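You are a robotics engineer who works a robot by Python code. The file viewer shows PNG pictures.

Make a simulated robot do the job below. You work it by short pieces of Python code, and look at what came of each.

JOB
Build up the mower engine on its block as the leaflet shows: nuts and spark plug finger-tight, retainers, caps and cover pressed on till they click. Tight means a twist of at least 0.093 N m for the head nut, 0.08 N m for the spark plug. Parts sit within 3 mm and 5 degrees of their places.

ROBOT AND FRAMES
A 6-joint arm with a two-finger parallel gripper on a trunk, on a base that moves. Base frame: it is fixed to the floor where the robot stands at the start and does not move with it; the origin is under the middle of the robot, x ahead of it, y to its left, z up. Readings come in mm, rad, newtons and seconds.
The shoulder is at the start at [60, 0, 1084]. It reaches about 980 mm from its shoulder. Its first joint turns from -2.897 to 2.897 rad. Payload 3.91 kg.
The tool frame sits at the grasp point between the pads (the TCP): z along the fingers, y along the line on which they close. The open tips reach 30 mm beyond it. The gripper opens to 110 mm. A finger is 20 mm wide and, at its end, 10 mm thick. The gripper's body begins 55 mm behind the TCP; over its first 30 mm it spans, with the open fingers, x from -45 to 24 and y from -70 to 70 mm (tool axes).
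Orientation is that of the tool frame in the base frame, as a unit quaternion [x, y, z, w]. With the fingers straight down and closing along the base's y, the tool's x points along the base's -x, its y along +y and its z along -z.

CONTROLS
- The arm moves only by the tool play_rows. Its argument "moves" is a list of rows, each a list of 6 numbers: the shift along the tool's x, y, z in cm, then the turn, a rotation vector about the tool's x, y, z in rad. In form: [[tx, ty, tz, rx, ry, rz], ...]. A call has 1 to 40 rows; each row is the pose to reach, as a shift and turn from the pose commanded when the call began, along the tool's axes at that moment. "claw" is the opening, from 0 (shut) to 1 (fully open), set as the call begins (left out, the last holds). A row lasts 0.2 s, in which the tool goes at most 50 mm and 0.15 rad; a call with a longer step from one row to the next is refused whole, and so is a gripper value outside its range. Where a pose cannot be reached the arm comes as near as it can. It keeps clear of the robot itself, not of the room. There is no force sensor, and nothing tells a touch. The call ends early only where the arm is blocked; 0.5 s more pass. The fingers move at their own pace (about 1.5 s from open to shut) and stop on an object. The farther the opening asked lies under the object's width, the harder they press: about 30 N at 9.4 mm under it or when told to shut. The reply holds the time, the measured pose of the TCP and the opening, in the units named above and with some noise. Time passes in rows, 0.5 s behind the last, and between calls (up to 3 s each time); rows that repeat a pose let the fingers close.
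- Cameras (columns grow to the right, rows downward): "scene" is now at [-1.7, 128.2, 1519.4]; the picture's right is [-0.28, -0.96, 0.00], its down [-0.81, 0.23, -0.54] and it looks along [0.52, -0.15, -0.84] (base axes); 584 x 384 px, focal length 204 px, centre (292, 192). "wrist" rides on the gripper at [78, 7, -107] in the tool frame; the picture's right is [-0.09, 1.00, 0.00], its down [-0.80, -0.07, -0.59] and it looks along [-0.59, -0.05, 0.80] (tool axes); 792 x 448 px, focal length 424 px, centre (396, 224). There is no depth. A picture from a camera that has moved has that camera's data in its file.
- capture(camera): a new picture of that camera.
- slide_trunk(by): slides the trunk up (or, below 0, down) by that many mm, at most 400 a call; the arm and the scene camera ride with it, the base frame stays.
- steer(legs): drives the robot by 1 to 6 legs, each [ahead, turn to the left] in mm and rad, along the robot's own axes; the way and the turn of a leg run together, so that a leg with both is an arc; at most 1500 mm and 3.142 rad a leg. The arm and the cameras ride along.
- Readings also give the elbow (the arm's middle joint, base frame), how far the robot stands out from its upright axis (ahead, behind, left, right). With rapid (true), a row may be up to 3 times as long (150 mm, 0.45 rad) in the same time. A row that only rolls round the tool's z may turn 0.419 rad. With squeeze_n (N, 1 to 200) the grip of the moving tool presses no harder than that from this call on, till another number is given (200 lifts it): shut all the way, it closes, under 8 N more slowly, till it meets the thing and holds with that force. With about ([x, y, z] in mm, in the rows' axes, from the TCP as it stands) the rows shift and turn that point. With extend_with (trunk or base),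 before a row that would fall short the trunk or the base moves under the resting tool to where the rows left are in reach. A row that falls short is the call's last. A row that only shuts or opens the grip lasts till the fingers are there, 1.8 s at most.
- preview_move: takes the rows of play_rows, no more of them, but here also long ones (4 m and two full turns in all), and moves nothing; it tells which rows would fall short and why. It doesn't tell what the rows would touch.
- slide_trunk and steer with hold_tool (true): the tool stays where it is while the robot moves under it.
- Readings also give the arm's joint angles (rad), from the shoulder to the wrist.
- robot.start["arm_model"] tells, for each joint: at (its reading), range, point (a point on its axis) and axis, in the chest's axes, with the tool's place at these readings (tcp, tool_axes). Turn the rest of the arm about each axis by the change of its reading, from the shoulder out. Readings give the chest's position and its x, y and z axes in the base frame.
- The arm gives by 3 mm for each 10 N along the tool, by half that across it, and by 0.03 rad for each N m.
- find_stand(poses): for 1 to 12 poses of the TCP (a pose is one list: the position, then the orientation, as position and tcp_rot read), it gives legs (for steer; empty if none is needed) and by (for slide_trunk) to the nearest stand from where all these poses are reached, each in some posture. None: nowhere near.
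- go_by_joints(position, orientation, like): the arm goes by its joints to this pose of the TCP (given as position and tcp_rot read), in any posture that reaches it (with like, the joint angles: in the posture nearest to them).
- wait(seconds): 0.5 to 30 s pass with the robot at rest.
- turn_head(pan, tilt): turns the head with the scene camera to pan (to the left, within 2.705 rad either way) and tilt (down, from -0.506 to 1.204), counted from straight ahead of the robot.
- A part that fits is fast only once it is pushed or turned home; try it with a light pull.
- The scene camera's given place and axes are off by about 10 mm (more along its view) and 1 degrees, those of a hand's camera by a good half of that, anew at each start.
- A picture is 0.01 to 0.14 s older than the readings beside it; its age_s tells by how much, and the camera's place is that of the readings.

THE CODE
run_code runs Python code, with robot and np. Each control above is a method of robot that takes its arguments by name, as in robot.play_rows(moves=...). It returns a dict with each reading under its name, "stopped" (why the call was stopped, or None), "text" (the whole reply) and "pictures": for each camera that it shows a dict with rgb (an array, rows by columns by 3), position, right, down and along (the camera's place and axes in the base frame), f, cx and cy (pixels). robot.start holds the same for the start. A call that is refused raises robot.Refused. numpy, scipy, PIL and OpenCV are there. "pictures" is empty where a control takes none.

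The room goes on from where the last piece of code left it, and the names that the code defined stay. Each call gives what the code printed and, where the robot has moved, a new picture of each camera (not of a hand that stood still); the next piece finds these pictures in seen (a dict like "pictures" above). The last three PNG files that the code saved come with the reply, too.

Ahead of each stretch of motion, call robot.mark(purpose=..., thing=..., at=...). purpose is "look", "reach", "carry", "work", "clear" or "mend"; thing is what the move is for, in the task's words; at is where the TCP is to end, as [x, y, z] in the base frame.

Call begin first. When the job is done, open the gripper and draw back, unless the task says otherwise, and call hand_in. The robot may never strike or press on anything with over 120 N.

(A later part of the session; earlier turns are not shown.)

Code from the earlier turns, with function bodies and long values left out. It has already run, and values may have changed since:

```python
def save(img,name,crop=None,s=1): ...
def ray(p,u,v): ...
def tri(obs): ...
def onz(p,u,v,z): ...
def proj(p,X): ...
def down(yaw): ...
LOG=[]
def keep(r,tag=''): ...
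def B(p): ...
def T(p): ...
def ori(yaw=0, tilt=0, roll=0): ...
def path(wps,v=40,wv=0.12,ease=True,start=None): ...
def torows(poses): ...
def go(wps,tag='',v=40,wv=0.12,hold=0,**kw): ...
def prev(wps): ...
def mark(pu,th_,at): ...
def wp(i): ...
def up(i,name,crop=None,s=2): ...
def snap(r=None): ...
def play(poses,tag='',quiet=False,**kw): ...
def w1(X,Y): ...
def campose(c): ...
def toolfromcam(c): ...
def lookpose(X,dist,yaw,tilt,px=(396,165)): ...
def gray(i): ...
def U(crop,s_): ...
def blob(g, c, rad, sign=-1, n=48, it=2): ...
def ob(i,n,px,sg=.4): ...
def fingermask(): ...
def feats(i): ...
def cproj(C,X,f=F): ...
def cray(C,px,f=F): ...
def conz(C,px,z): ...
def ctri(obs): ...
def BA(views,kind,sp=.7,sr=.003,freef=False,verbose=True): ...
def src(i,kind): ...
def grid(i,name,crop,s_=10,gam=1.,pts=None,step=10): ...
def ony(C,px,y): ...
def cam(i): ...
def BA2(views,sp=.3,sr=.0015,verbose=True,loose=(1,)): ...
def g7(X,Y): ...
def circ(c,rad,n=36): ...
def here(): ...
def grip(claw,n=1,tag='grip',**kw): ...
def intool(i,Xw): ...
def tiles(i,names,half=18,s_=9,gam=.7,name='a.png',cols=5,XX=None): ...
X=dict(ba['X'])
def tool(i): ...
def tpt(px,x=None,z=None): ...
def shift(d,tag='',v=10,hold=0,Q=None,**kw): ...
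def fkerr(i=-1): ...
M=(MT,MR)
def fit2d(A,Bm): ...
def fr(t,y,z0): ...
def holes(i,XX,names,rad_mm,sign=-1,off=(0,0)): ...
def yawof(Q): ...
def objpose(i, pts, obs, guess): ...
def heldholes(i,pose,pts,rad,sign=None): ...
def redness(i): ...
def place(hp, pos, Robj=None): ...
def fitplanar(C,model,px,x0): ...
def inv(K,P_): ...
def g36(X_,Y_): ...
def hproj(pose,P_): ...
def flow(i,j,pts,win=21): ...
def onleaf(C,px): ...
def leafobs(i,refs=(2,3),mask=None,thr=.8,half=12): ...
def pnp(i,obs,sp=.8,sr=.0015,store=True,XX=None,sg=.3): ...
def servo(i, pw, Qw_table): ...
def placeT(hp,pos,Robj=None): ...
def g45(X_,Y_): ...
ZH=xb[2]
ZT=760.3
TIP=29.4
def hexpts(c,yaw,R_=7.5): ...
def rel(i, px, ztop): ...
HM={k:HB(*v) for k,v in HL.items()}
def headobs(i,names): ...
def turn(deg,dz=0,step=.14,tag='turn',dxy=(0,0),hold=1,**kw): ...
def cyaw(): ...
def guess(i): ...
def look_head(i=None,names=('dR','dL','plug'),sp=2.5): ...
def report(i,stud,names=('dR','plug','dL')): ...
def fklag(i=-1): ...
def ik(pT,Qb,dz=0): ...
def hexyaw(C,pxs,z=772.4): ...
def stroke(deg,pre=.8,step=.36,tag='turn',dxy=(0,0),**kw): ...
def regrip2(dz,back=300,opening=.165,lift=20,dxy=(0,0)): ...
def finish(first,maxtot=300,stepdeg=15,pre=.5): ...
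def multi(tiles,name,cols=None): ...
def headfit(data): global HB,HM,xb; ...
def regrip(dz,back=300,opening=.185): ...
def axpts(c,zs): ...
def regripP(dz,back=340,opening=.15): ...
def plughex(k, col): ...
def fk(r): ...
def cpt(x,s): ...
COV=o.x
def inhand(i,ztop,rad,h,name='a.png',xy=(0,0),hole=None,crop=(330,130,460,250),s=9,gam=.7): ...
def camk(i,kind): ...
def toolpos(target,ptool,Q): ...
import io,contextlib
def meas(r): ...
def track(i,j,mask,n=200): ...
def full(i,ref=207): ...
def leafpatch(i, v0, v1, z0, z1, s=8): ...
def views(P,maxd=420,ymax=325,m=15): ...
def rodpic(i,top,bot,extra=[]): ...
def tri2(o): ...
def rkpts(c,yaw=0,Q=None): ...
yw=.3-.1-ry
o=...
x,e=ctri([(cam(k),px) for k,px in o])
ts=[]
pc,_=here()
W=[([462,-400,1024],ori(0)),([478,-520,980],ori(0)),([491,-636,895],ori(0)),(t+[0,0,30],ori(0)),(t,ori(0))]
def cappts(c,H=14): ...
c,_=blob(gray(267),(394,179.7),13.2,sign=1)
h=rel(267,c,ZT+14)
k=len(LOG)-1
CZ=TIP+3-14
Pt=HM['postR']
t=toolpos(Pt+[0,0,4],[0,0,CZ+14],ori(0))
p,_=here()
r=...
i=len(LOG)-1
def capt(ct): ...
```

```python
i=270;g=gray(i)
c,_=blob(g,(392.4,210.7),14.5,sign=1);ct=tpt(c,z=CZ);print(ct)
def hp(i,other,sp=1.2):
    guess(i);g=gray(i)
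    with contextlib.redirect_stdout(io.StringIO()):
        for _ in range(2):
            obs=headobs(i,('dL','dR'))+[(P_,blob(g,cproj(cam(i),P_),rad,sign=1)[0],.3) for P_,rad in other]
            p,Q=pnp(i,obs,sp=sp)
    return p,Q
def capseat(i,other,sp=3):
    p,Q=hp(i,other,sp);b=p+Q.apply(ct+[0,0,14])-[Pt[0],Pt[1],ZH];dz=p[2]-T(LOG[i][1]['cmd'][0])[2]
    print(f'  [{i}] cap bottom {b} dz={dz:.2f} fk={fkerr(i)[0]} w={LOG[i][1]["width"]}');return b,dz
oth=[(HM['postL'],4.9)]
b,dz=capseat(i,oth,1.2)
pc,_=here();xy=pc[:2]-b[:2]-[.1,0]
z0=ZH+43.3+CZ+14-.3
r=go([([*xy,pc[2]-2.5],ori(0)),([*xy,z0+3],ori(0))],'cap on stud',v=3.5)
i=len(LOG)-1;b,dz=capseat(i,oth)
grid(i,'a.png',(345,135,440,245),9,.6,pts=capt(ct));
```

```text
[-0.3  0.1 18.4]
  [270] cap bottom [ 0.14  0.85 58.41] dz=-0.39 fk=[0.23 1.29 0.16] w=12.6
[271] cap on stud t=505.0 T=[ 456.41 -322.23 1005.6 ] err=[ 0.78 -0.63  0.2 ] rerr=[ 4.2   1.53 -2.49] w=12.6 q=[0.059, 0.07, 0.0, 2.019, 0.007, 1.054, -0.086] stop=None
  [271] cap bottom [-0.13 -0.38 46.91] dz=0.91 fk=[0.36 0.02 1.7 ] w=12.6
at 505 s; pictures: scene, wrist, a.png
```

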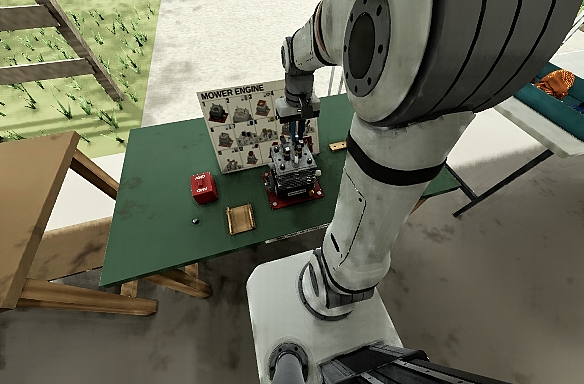

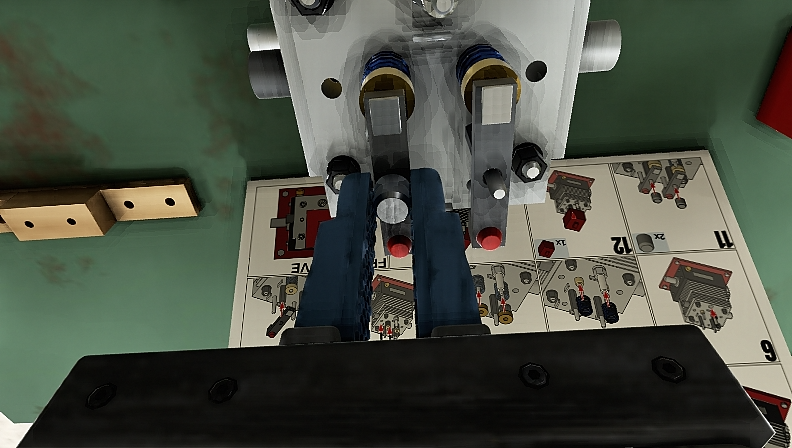

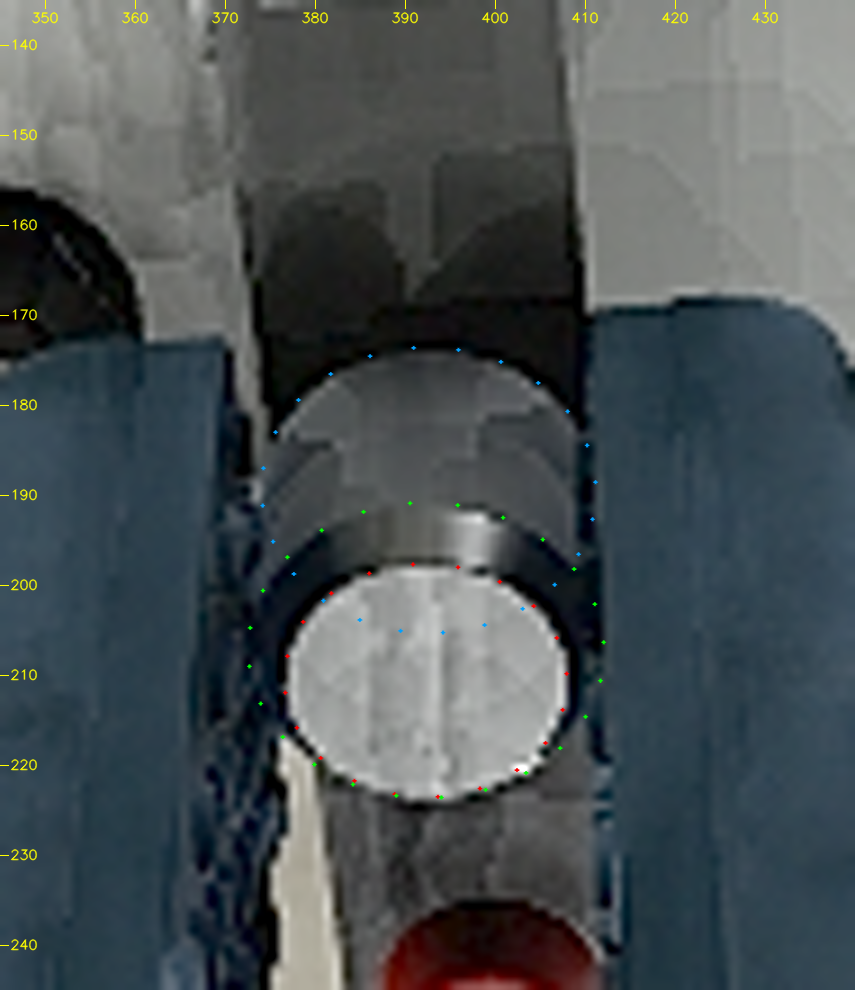

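```python
xy=xy+[0,.3]
mark('work','cap',[*xy,z0])
r=go([([*xy,z0+2],ori(0)),([*xy,z0-7],ori(0))],'press',v=1.5,hold=2)
i=len(LOG)-1;b,dz=capseat(i,oth)
grid(i,'a.png',(345,135,440,265),8,.6,pts=capt(ct));
```

```text
[272] press t=507.2 T=[ 455.67 -321.44 1001.5 ] err=[ 0.04 -0.14  6.1 ] rerr=[ 5.51 -4.65 -0.5 ] w=12.7 q=[0.058, 0.073, 0.0, 2.028, 0.007, 1.037, -0.086] stop=None
  [272] cap bottom [-0.15  0.04 43.05] dz=7.05 fk=[0.74 0.08 7.85] w=12.7
at 507 s; pictures: scene, wrist, a.png
```

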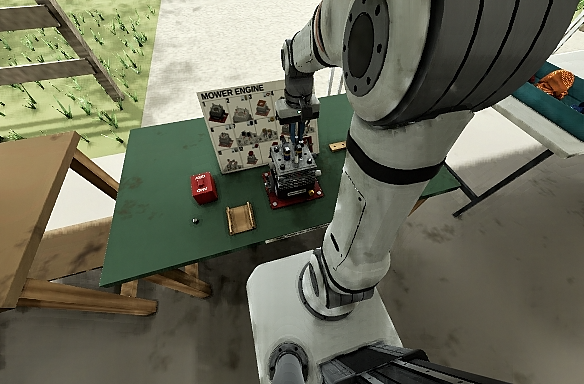

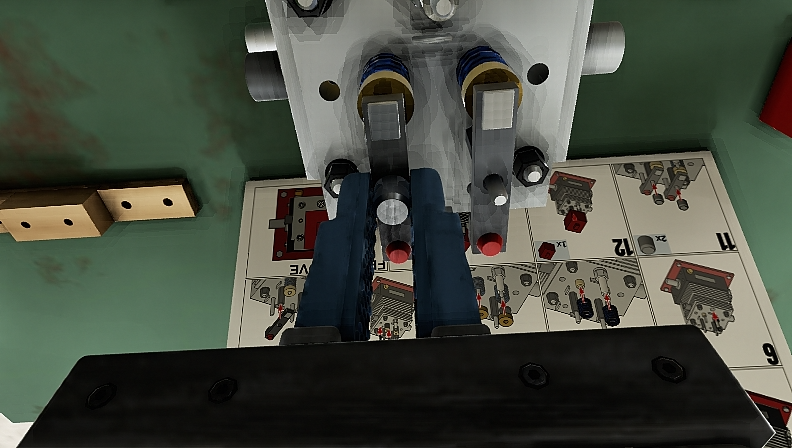

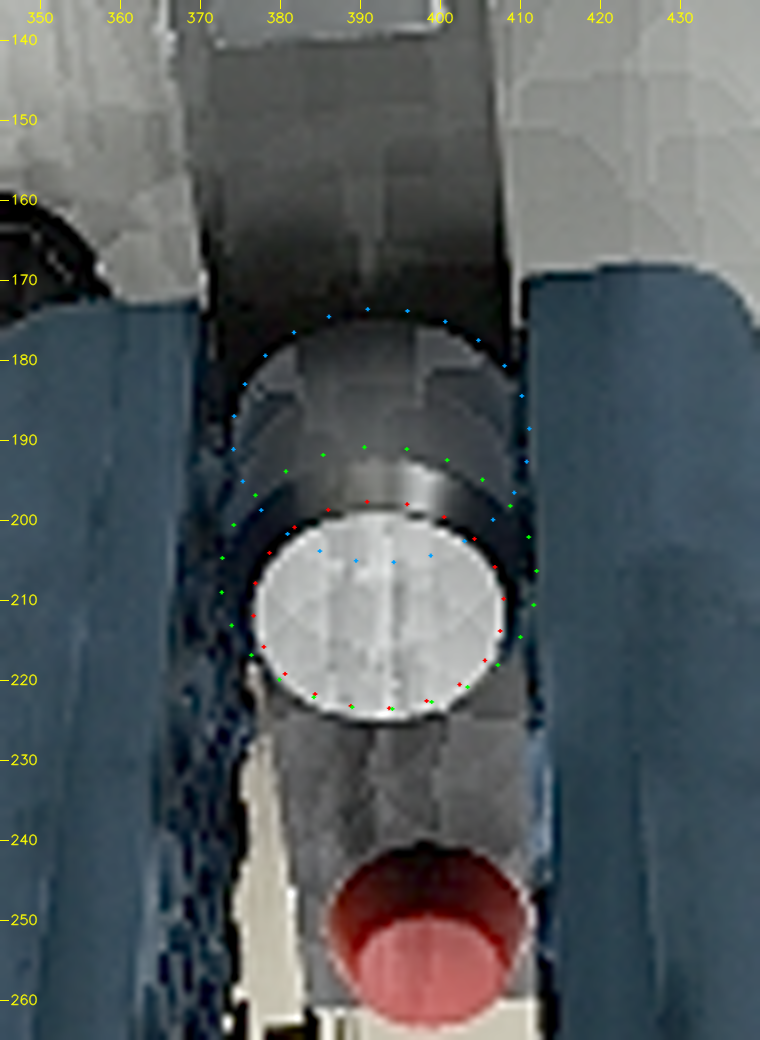

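```python
zt=ZH+43.05+CZ+14
r=go([([*xy,zt-1.2],ori(0))],'ease',v=1.3,quiet=True)
i=len(LOG)-1;capseat(i,oth)
r=grip(0,n=3,squeeze_n=2,quiet=True)
r=go([([*xy,zt+1.8],ori(0))],'light pull',v=.8)
i=len(LOG)-1;capseat(i,oth)
for k in (272,i-2,i):
    c,_=blob(gray(k),(392.4,211),14.5,sign=1);print(k,c,conz(cam(k),c,ZH+57.6)-Pt)
multi([grid(k,None,(345,135,440,265),6.5,.6,pts=capt(ct)) for k in (272,i-2,i)],'a.png',3)
```

```text
[273] cap bottom [-0.17  0.04 43.03] dz=1.18 fk=[ 0.13 -0.22  1.6 ] w=12.7
[275] light pull t=510.5 T=[ 456.17 -323.71 1002.7 ] err=[ 0.54 -2.41 -1.55] rerr=[4.43 3.52 1.71] w=13.2 q=[0.058, 0.073, 0.0, 2.025, 0.005, 1.047, -0.084] stop=None
  [275] cap bottom [-0.01  0.02 43.63] dz=-1.22 fk=[-0.22 -0.19 -0.55] w=13.2
272 [392.39 212.05] [-0.12 -0.02  2.8 ]
273 [392.4  212.15] [-0.06 -0.    2.8 ]
275 [392.37 210.5 ] [-0.12 -0.01  2.8 ]
at 511 s; pictures: scene, wrist, a.png
```

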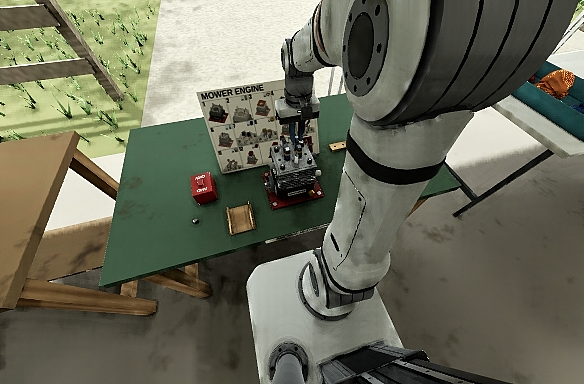

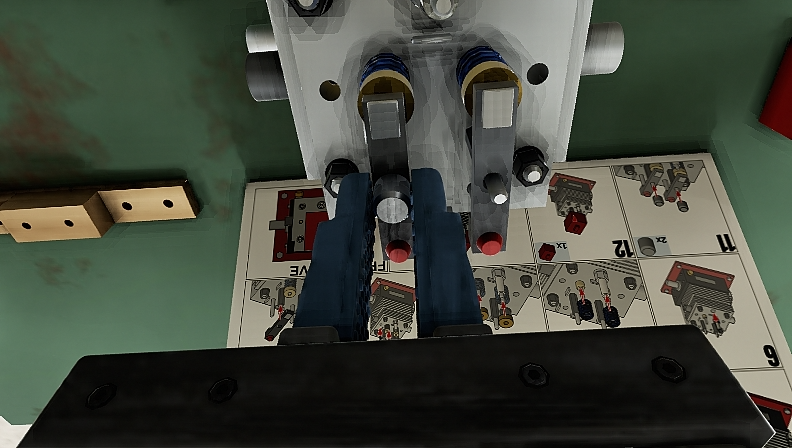

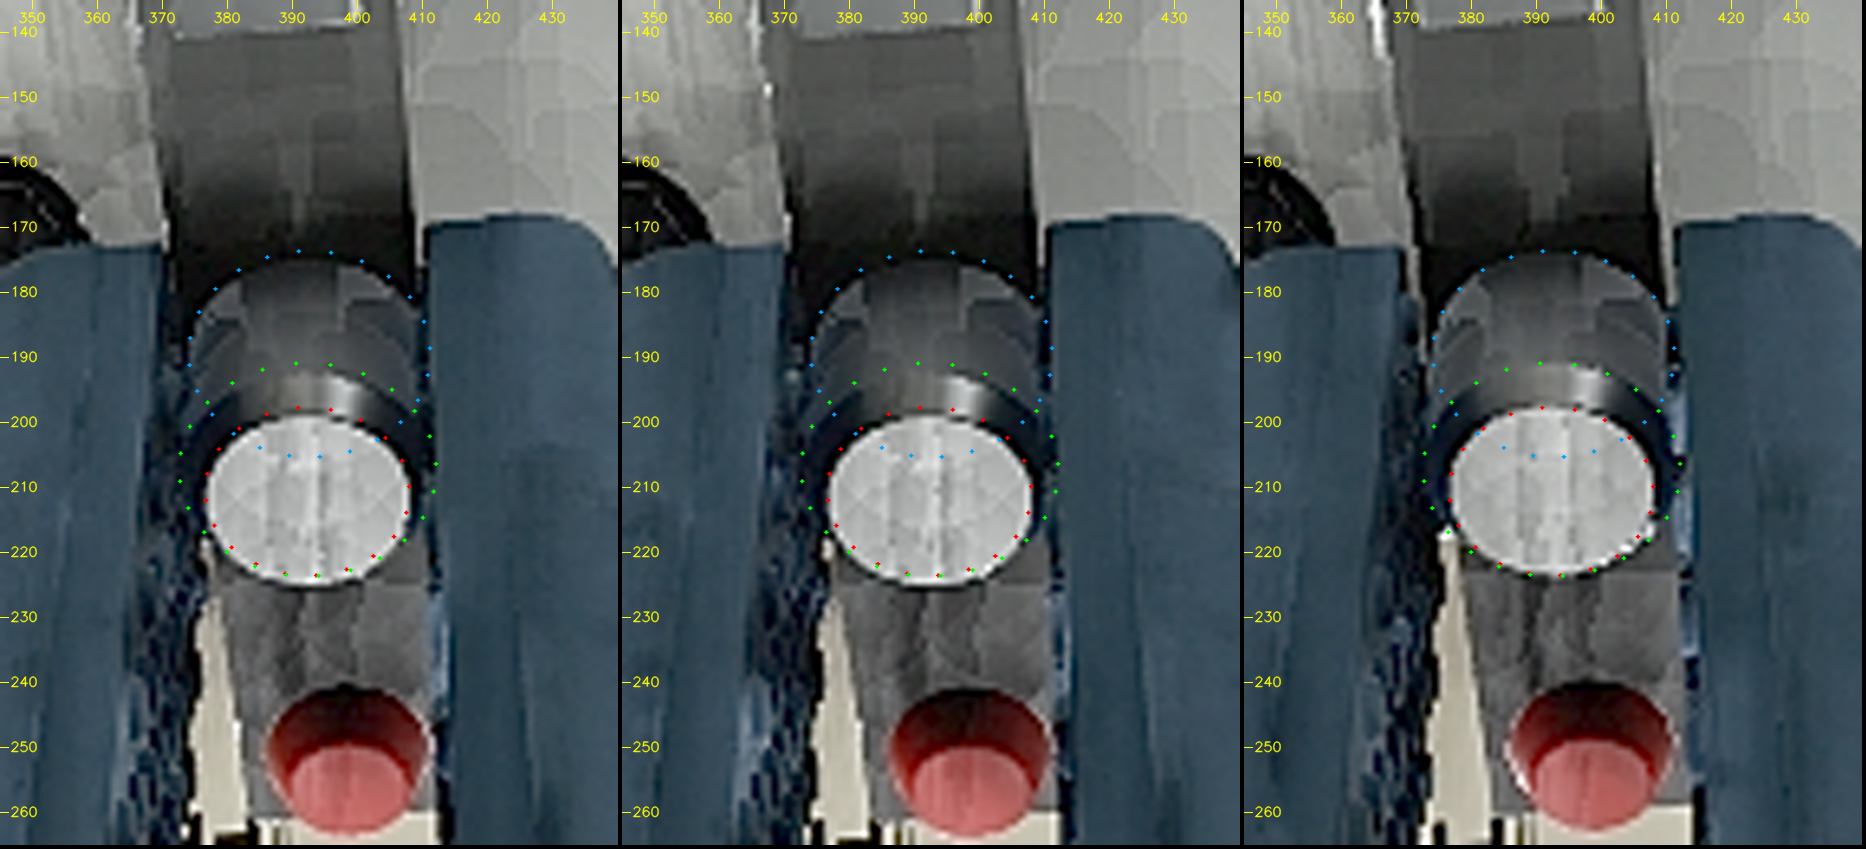

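```python
pc,_=here()
mark('clear','cap',[pc[0],pc[1],1026])
r=grip(.2,quiet=True)
r=go([([pc[0],pc[1],1026],ori(0))],'rise',v=16,quiet=True)
k=len(LOG)-1;hp(k,oth)
X['cap2']=np.array([380.7,62,ZT+14])
t=X['cap2']+[0,0,TIP+10]
W=[([445,-215,1028],ori(0)),([415,-80,985],ori(0)),([384,50,895],ori(0)),(t+[0,0,30],ori(0)),(t,ori(0))]
mark('reach','cap',[380.7,62,ZT+TIP+3])
r=go(W,'pre cap2',v=45,claw=.24)
i=len(LOG)-1;print(i,fkerr(i))
multi([grid(k,None,(340,50,530,260),5.5,.8,pts=[cproj(cam(k),np.r_[rkpts([*HM['postR'][:2],ZH+43.2]),rkpts([*HM['postL'][:2],ZH+43.2])]),cproj(cam(k),circ([*Pt[:2],ZH+57.6],5.5,20))]),
grid(i,None,(355,135,430,215),11,.6,pts=[cproj(cam(i),a) for a in cappts(X['cap2'])])],'a.png',2)
```

```text
[278] pre cap2 t=515.1 T=[381.62  61.53 812.9 ] err=[ 0.92 -0.47 -0.8 ] rerr=[ 4.43  3.52 -0.5 ] w=26.5 q=[-0.84, 0.52, 0.0, 1.988, 0.007, 0.635, 0.81] stop=None
278 (array([-0.5 , -0.51, -0.23]), array([1.69, 4.03, 1.13]))
at 515 s; pictures: scene, wrist, a.png
```

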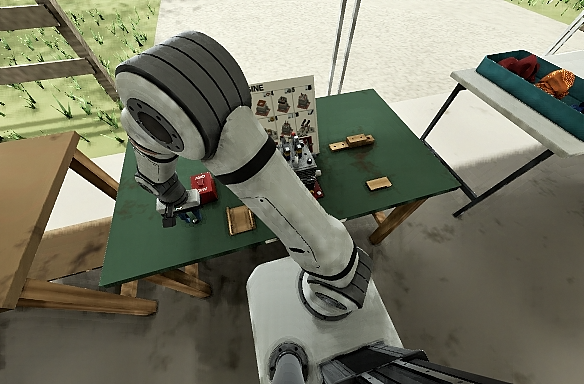

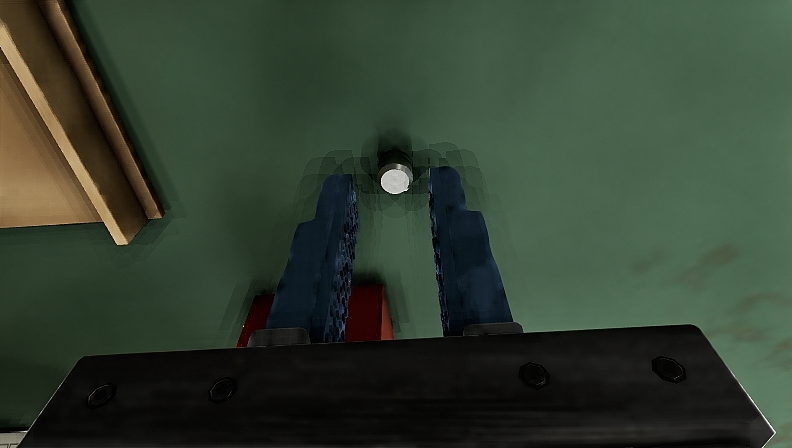

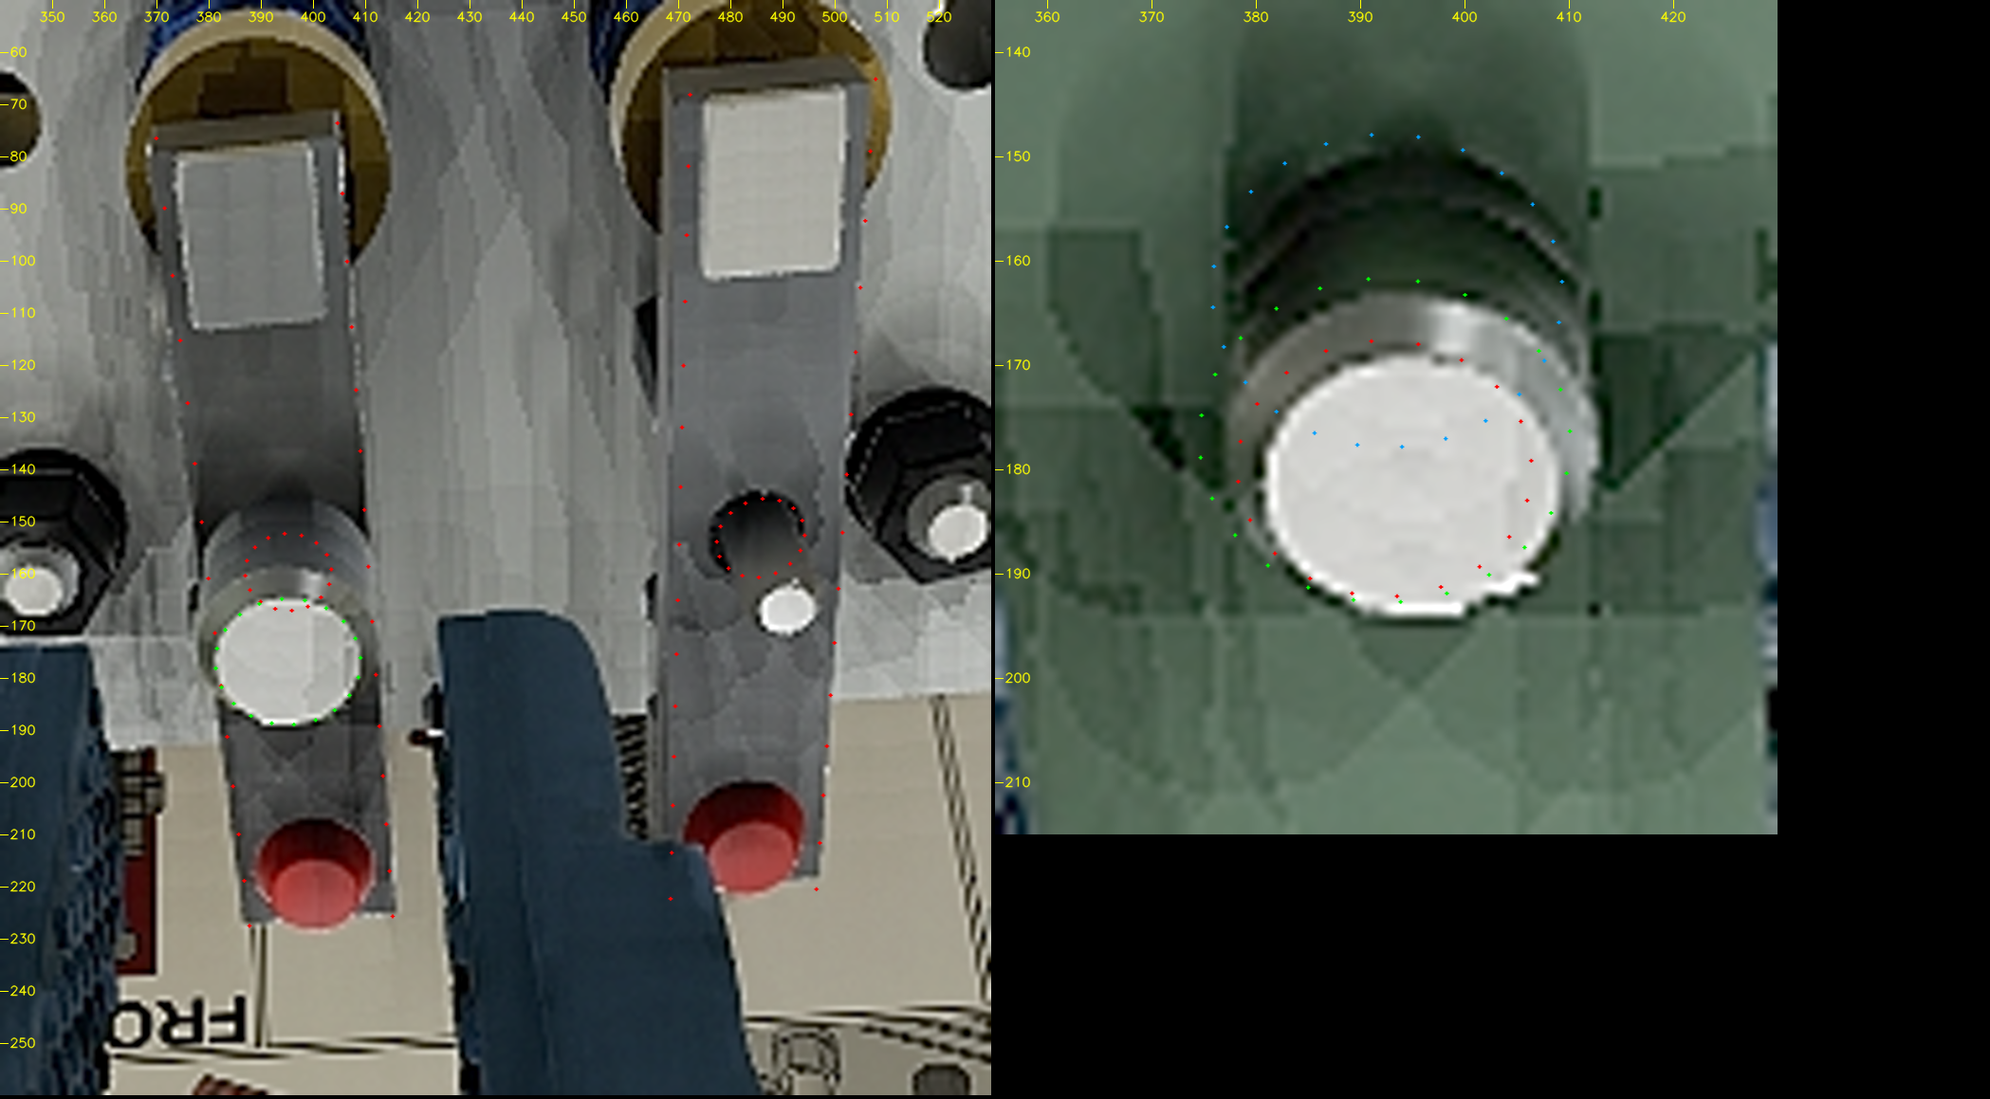

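```python
c,_=blob(gray(278),(395,181.4),13.2,sign=1);h=rel(278,c,ZT+14.3);print(h,_)
r=go([([h[0],h[1],ZT+TIP+3.2],ori(0))],'down cap2',v=12,quiet=True)
print(fkerr())
r=grip(0,squeeze_n=200)
k=len(LOG)-1;print(k,fkerr(k))
CZ=TIP+3-14
assert 10<r['width']<15
Pt=HM['postL']
t=toolpos(Pt+[0,0,4],[0,0,CZ+14],ori(0));print(t)
mark('carry','cap',t-[0,0,15.5])
p,_=here()
r=go([([p[0],p[1],830],ori(0)),([384,50,895],ori(0)),([418,-90,1003],ori(0)),([448,-205,1032],ori(0)),([t[0],t[1]+10,1032],ori(0)),(t+[0,0,7],ori(0)),(t,ori(0))],'cap2 above',v=42)
i=len(LOG)-1;print(fkerr(i));guess(i)
c,_=blob(gray(i),(392.4,210.7),14.5,sign=1);ct=tpt(c,z=CZ);print(ct,_)
oth=[(np.array([*HM['postR'][:2],ZH+57.6]),14)]
grid(i,'a.png',(220,50,480,250),6,.7,pts=capt(ct)+[np.r_[cproj(cam(i),circ(HM['dL'],4.1,16)),cproj(cam(i),circ(HM['dR'],4.1,16)),cproj(cam(i),circ(oth[0][0],5.5,16))]]);
```

```text
[380.32  63.77 774.6 ] (27.02540397644043, 33.03074645996094)
(array([-0.39, -0.18, -0.34]), array([3.82, 3.27, 0.29]))
[280] grip t=516.6 T=[381.95  60.74 792.1 ] err=[ 1.63 -3.03 -0.8 ] rerr=[4.43 3.52 1.71] w=12.9 q=[-0.843, 0.56, 0.0, 1.991, 0.009, 0.59, 0.812] stop=None
280 (array([-0.41, -0.21,  0.69]), array([3.92, 3.17, 0.3 ]))
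[ 455.95 -282.75 1018.2 ]
[281] cap2 above t=520.0 T=[ 456.23 -283.91 1017.  ] err=[ 0.27 -1.16 -1.2 ] rerr=[-0.23 -1.99  1.71] w=12.9 q=[-0.04, 0.054, 0.0, 2.004, -0.002, 1.082, 0.016] stop=None
(array([ 0.03, -0.36,  0.3 ]), array([-1.8 , -1.5 ,  1.67]))
[-0.79  0.12 18.4 ] (26.065635681152344, 31.195125579833984)
at 520 s; pictures: scene, wrist, a.png
```

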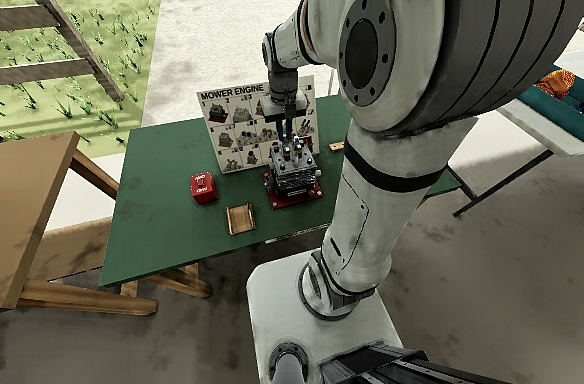

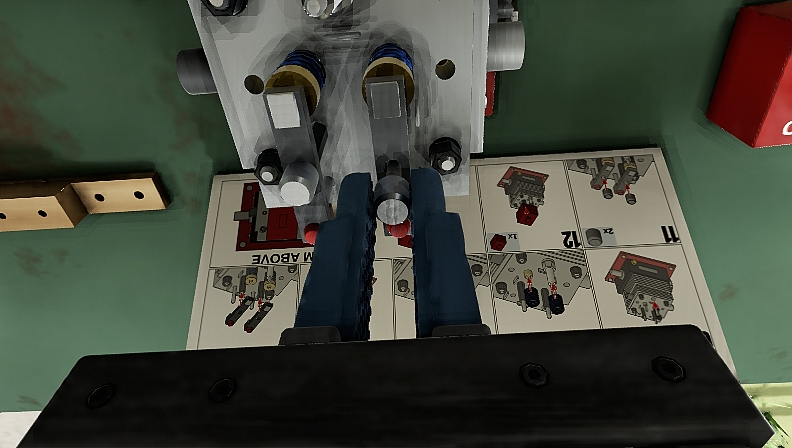

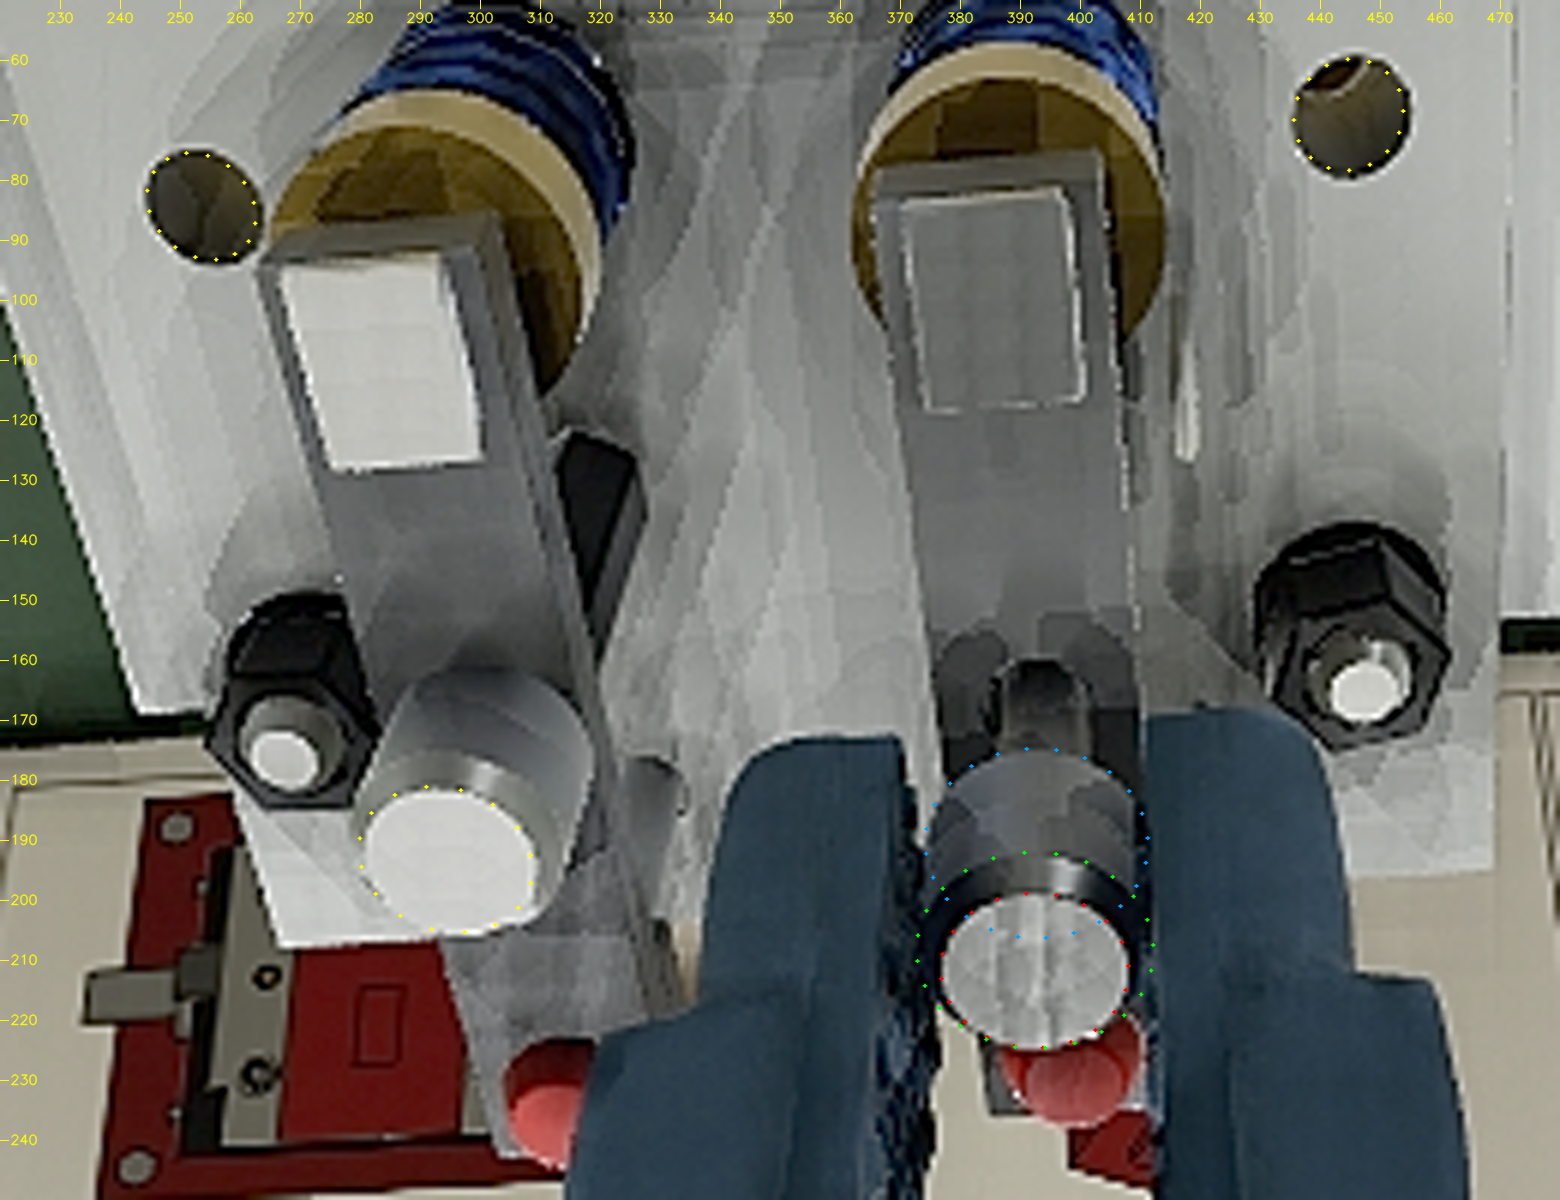

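```python
CZ=18.2;ct=tpt(c,z=CZ);oth=[]
b,dz=capseat(281,oth,1.2)
pc,_=here();xy=pc[:2]-b[:2]-[.1,0]
z0=ZH+43.3+CZ+14-.3
r=go([([*xy,pc[2]-2.5],ori(0)),([*xy,z0+3],ori(0))],'cap on stud',v=3.5)
i=len(LOG)-1;b,dz=capseat(i,oth)
assert dz<1.7
xy=xy-b[:2]*.7
mark('work','cap',[*xy,z0])
r=go([([*xy,z0+2],ori(0)),([*xy,z0-7],ori(0))],'press',v=1.5,hold=2)
i=len(LOG)-1;b,dz=capseat(i,oth)
c,_=blob(gray(i),(392.4,212.5),14.5,sign=1);print(c,conz(cam(i),c,ZH+57.6)-Pt)
grid(i,'a.png',(345,135,440,265),8,.6,pts=capt(ct));
```

```text
[281] cap bottom [ 0.61 -0.36 59.28] dz=0.28 fk=[ 0.03 -0.36  0.3 ] w=12.9
[282] cap on stud t=521.4 T=[ 455.5  -283.94 1004.5 ] err=[ 0.26 -1.55 -0.7 ] rerr=[0.   0.   1.71] w=12.9 q=[-0.04, 0.065, 0.0, 2.028, -0.002, 1.047, 0.016] stop=None
  [282] cap bottom [-0.37  0.02 46.29] dz=0.29 fk=[-0.   -0.73  0.7 ] w=12.9
[283] press t=523.7 T=[ 455.86 -285.05 1002.6 ] err=[ 0.36 -2.65  7.4 ] rerr=[-0.45 -3.97  1.49] w=12.9 q=[-0.04, 0.07, 0.0, 2.033, 0.0, 1.035, 0.016] stop=None
  [283] cap bottom [-0.29  0.07 43.52] dz=7.52 fk=[ 0.54 -0.34  7.64] w=12.9
[392.43 213.02] [-0.    0.02  2.8 ]
at 524 s; pictures: scene, wrist, a.png
```

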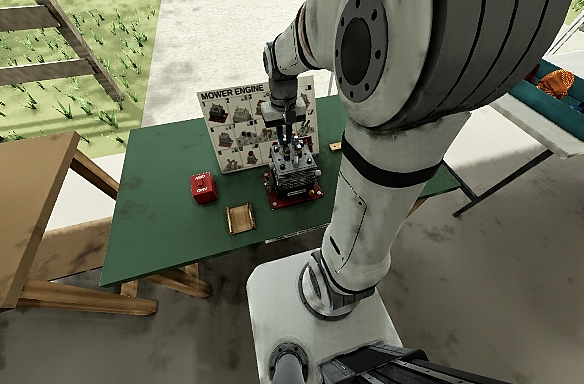

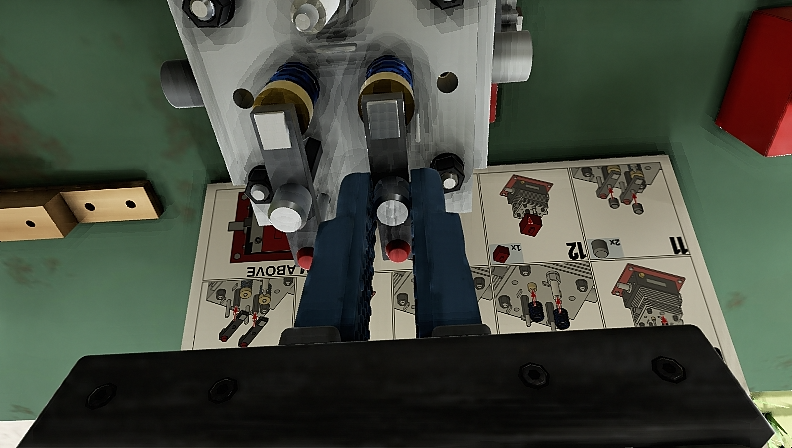

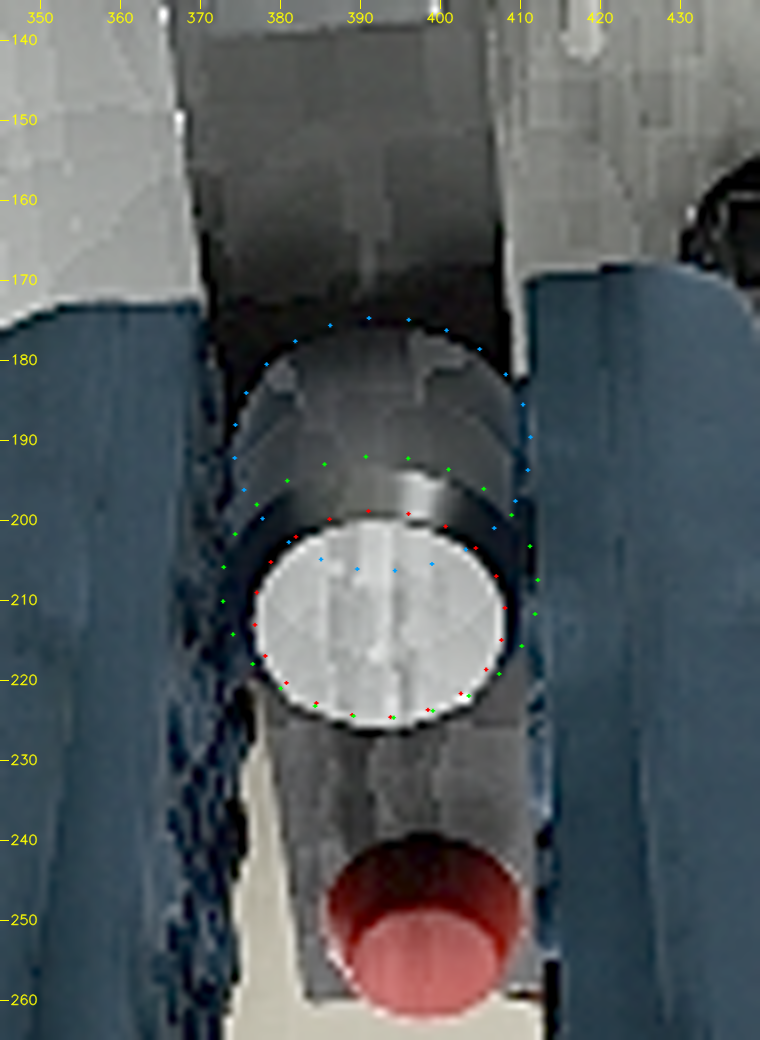

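```python
zt=ZH+43.52+CZ+14
r=go([([*xy,zt-1.2],ori(0))],'ease',v=1.3,quiet=True)
i=len(LOG)-1;capseat(i,oth)
r=grip(0,n=3,squeeze_n=2,quiet=True)
r=go([([*xy,zt+1.8],ori(0))],'light pull',v=.8)
i=len(LOG)-1;capseat(i,oth)
for k in (283,i-2,i):
    c,_=blob(gray(k),(392.4,212),14.5,sign=1);print(k,c,conz(cam(k),c,ZH+57.6)-Pt)
ts=[grid(197,None,(0,0,350,290),2.8,.7,step=20),grid(199,None,(0,0,350,350),2.8,.7,step=20)]
multi(ts,'a.png',2)
P13=onleaf(cam(2),np.array([[350,45.]]))[0];P14=onleaf(cam(2),np.array([[520,45.]]))[0];P15=onleaf(cam(2),np.array([[670,20.]]))[0]
ts=[]
for k,P_ in ((149,P13),(248,P14),(248,P15)):
    t=leafpatch(k,P_[1]+42,P_[1]-42,P_[2]+35,P_[2]-35,s=7.5);ts.append((255*(t/255.)**.6).astype(np.uint8))
multi(ts,'b.png',3)
```

```text
[284] cap bottom [-0.33  0.06 43.61] dz=1.29 fk=[-0.17 -0.37  2.04] w=12.9
[286] light pull t=527.3 T=[ 455.03 -284.65 1003.  ] err=[-0.47 -2.25 -1.52] rerr=[ 3.97 -0.45  1.49] w=13.7 q=[-0.04, 0.068, 0.0, 2.03, 0.002, 1.044, 0.016] stop=None
  [286] cap bottom [ 0.05  0.1  44.37] dz=-0.95 fk=[-0.25 -0.02 -0.55] w=13.7
283 [392.44 213.03] [0.   0.03 2.8 ]
284 [392.45 212.96] [0.03 0.02 2.8 ]
286 [392.38 210.65] [-0.01  0.04  2.8 ]
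at 527 s; pictures: scene, wrist, a.png, b.png
```

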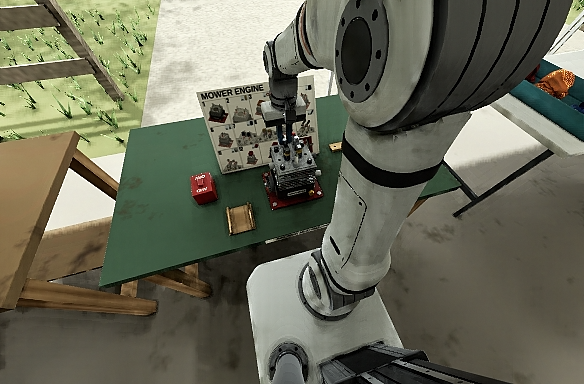

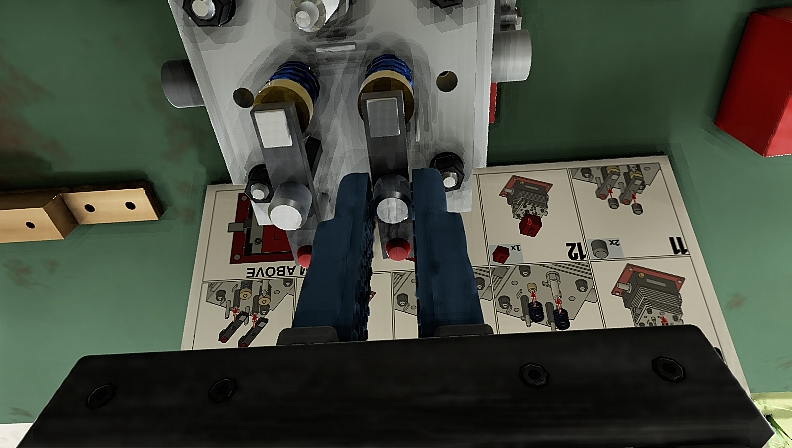

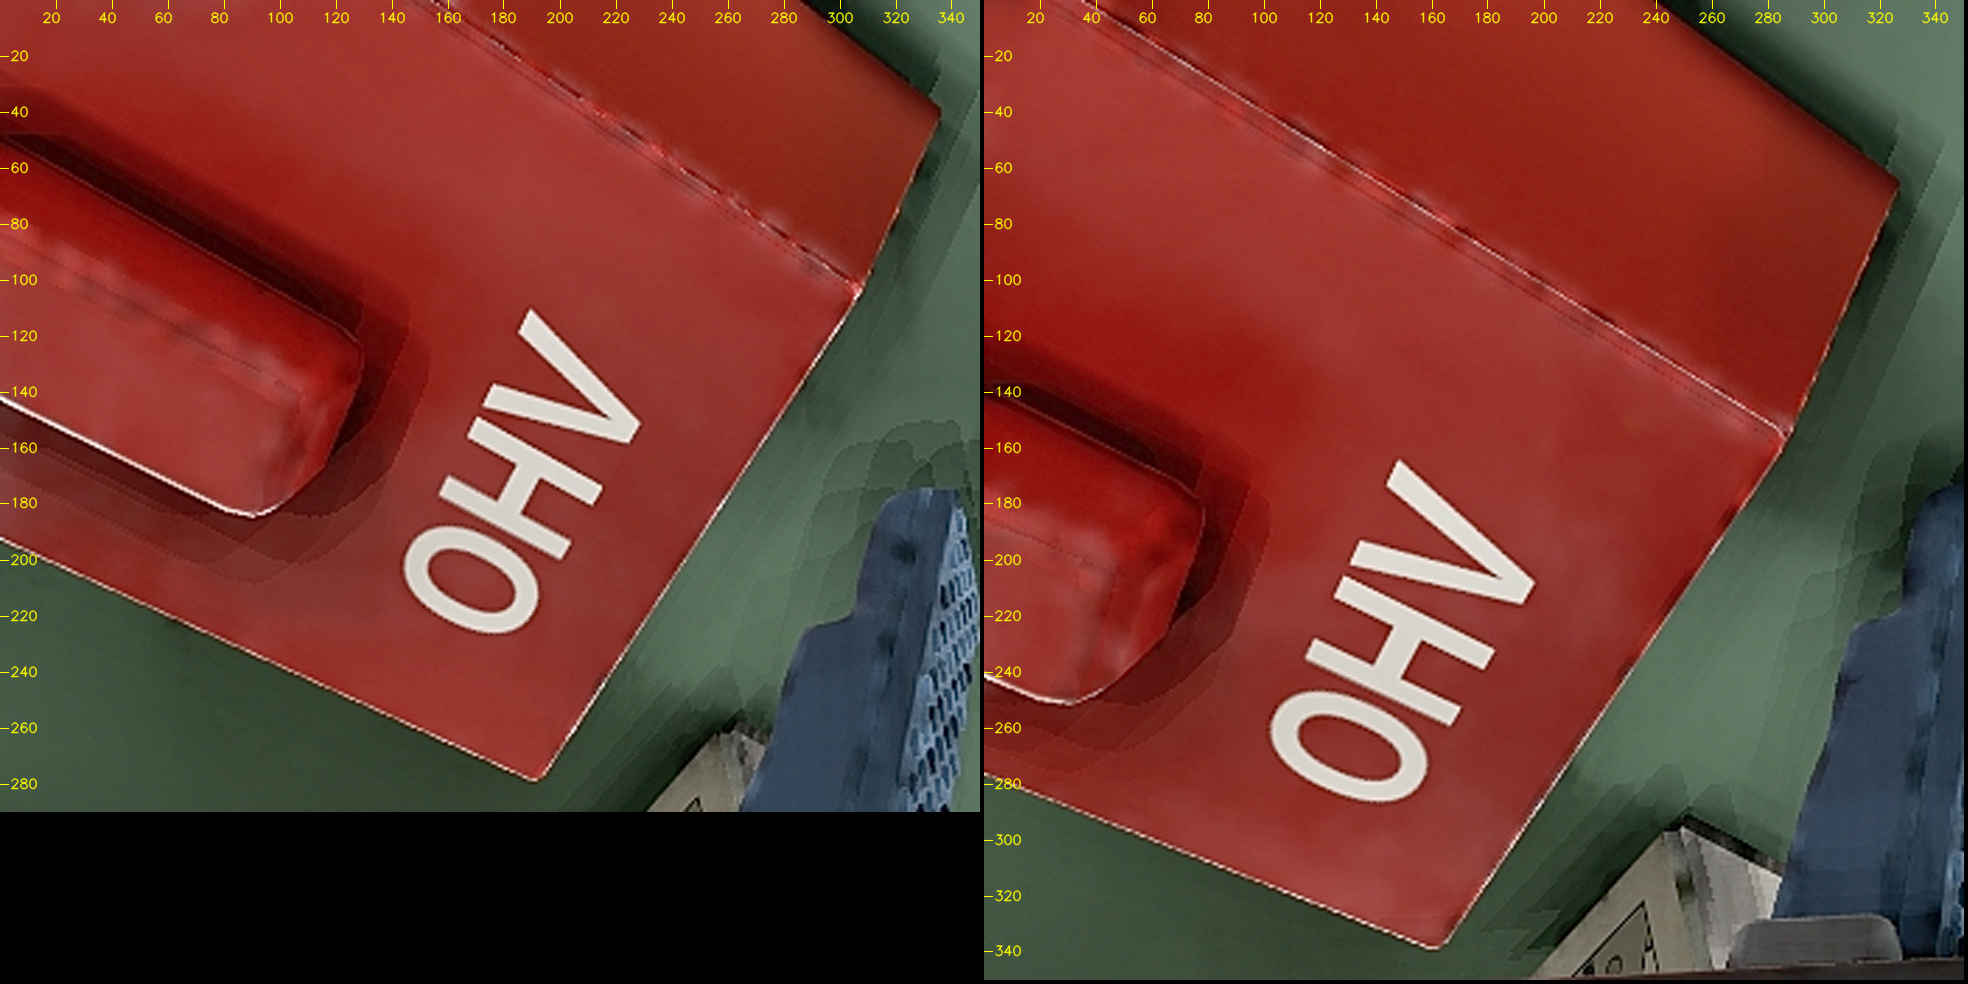

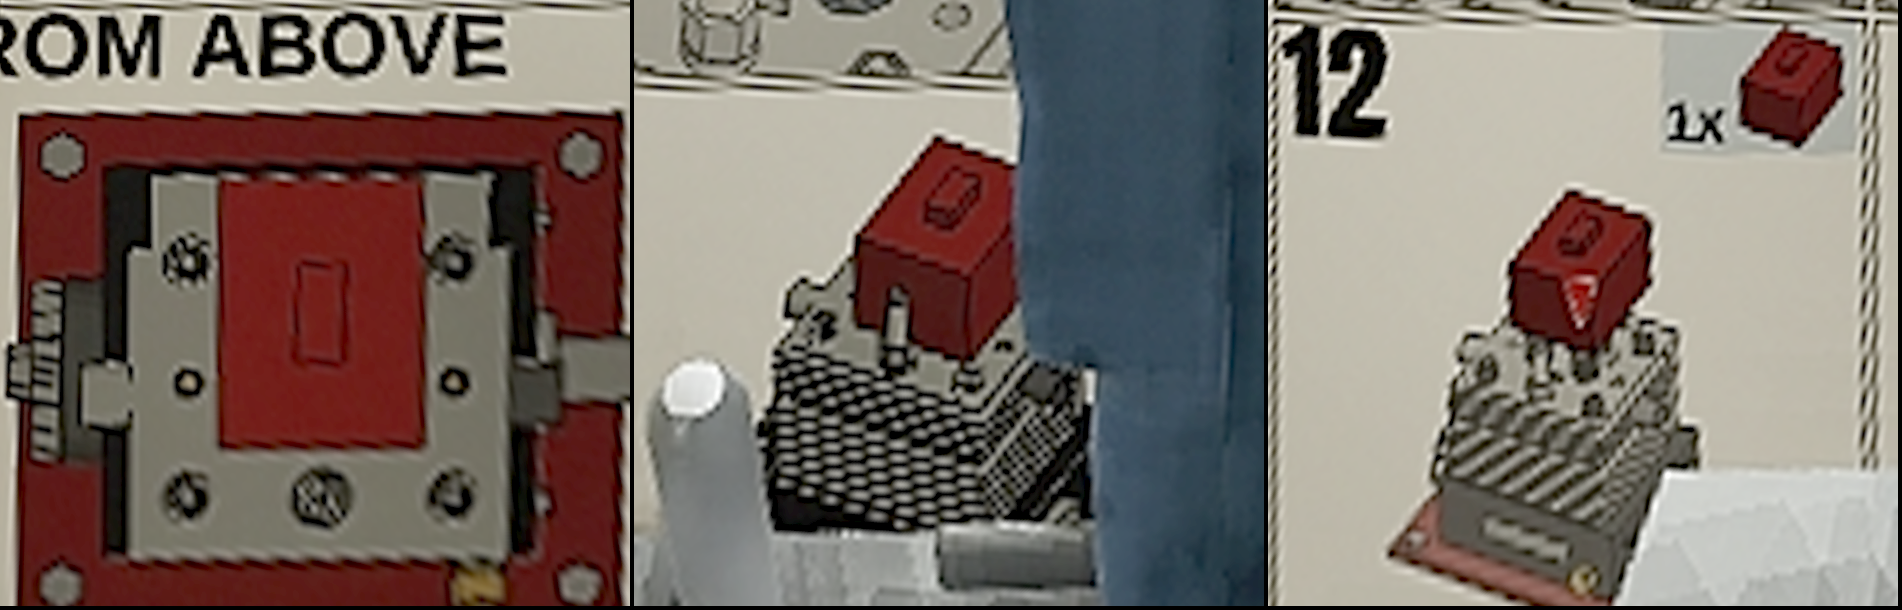

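```python
pc,_=here()
mark('clear','cap',[pc[0],pc[1],1026])
r=grip(.2,quiet=True)
r=go([([pc[0],pc[1],1026],ori(0))],'rise',v=16,quiet=True)
KREF=len(LOG)-1;print(KREF,hp(KREF,[])[0])
t=np.array([495.2,19.6,831+TIP+12])
W=[([462,-200,1028],ori(1)),([480,-70,990],ori(2)),([493,10,925],ori(2.7)),(t+[0,0,22],ori(2.7)),(t,ori(2.7))]
mark('reach','cover',[495.2,19.6,821.5+TIP])
r=go(W,'pre cover',v=45,claw=.29)
i=len(LOG)-1;print(i,fkerr(i))
def boxpts(x): return np.array([cpt(x,(a,b,c)) for a in (-1,1) for b in (-1,1) for c in (0,1)])
grid(KREF,'b.png',(170,0,550,270),5,.7,step=20)
grid(i,'a.png',(250,30,540,290),6,.6,pts=[cproj(cam(i),boxpts(COV))]);
```

```text
288 [ 455.59 -282.68 1026.43]
[289] pre cover t=531.1 T=[496.45  17.47 870.7 ] err=[ 1.25 -2.13 -1.7 ] rerr=[-3.99  0.36  2.99] w=31.4 q=[-0.632, 0.534, 0.0, 1.749, -0.003, 0.86, 0.562] stop=None
289 (array([ 0.25, -0.38,  0.4 ]), array([-2.72, -0.03,  1.57]))
at 531 s; pictures: scene, wrist, b.png, a.png
```

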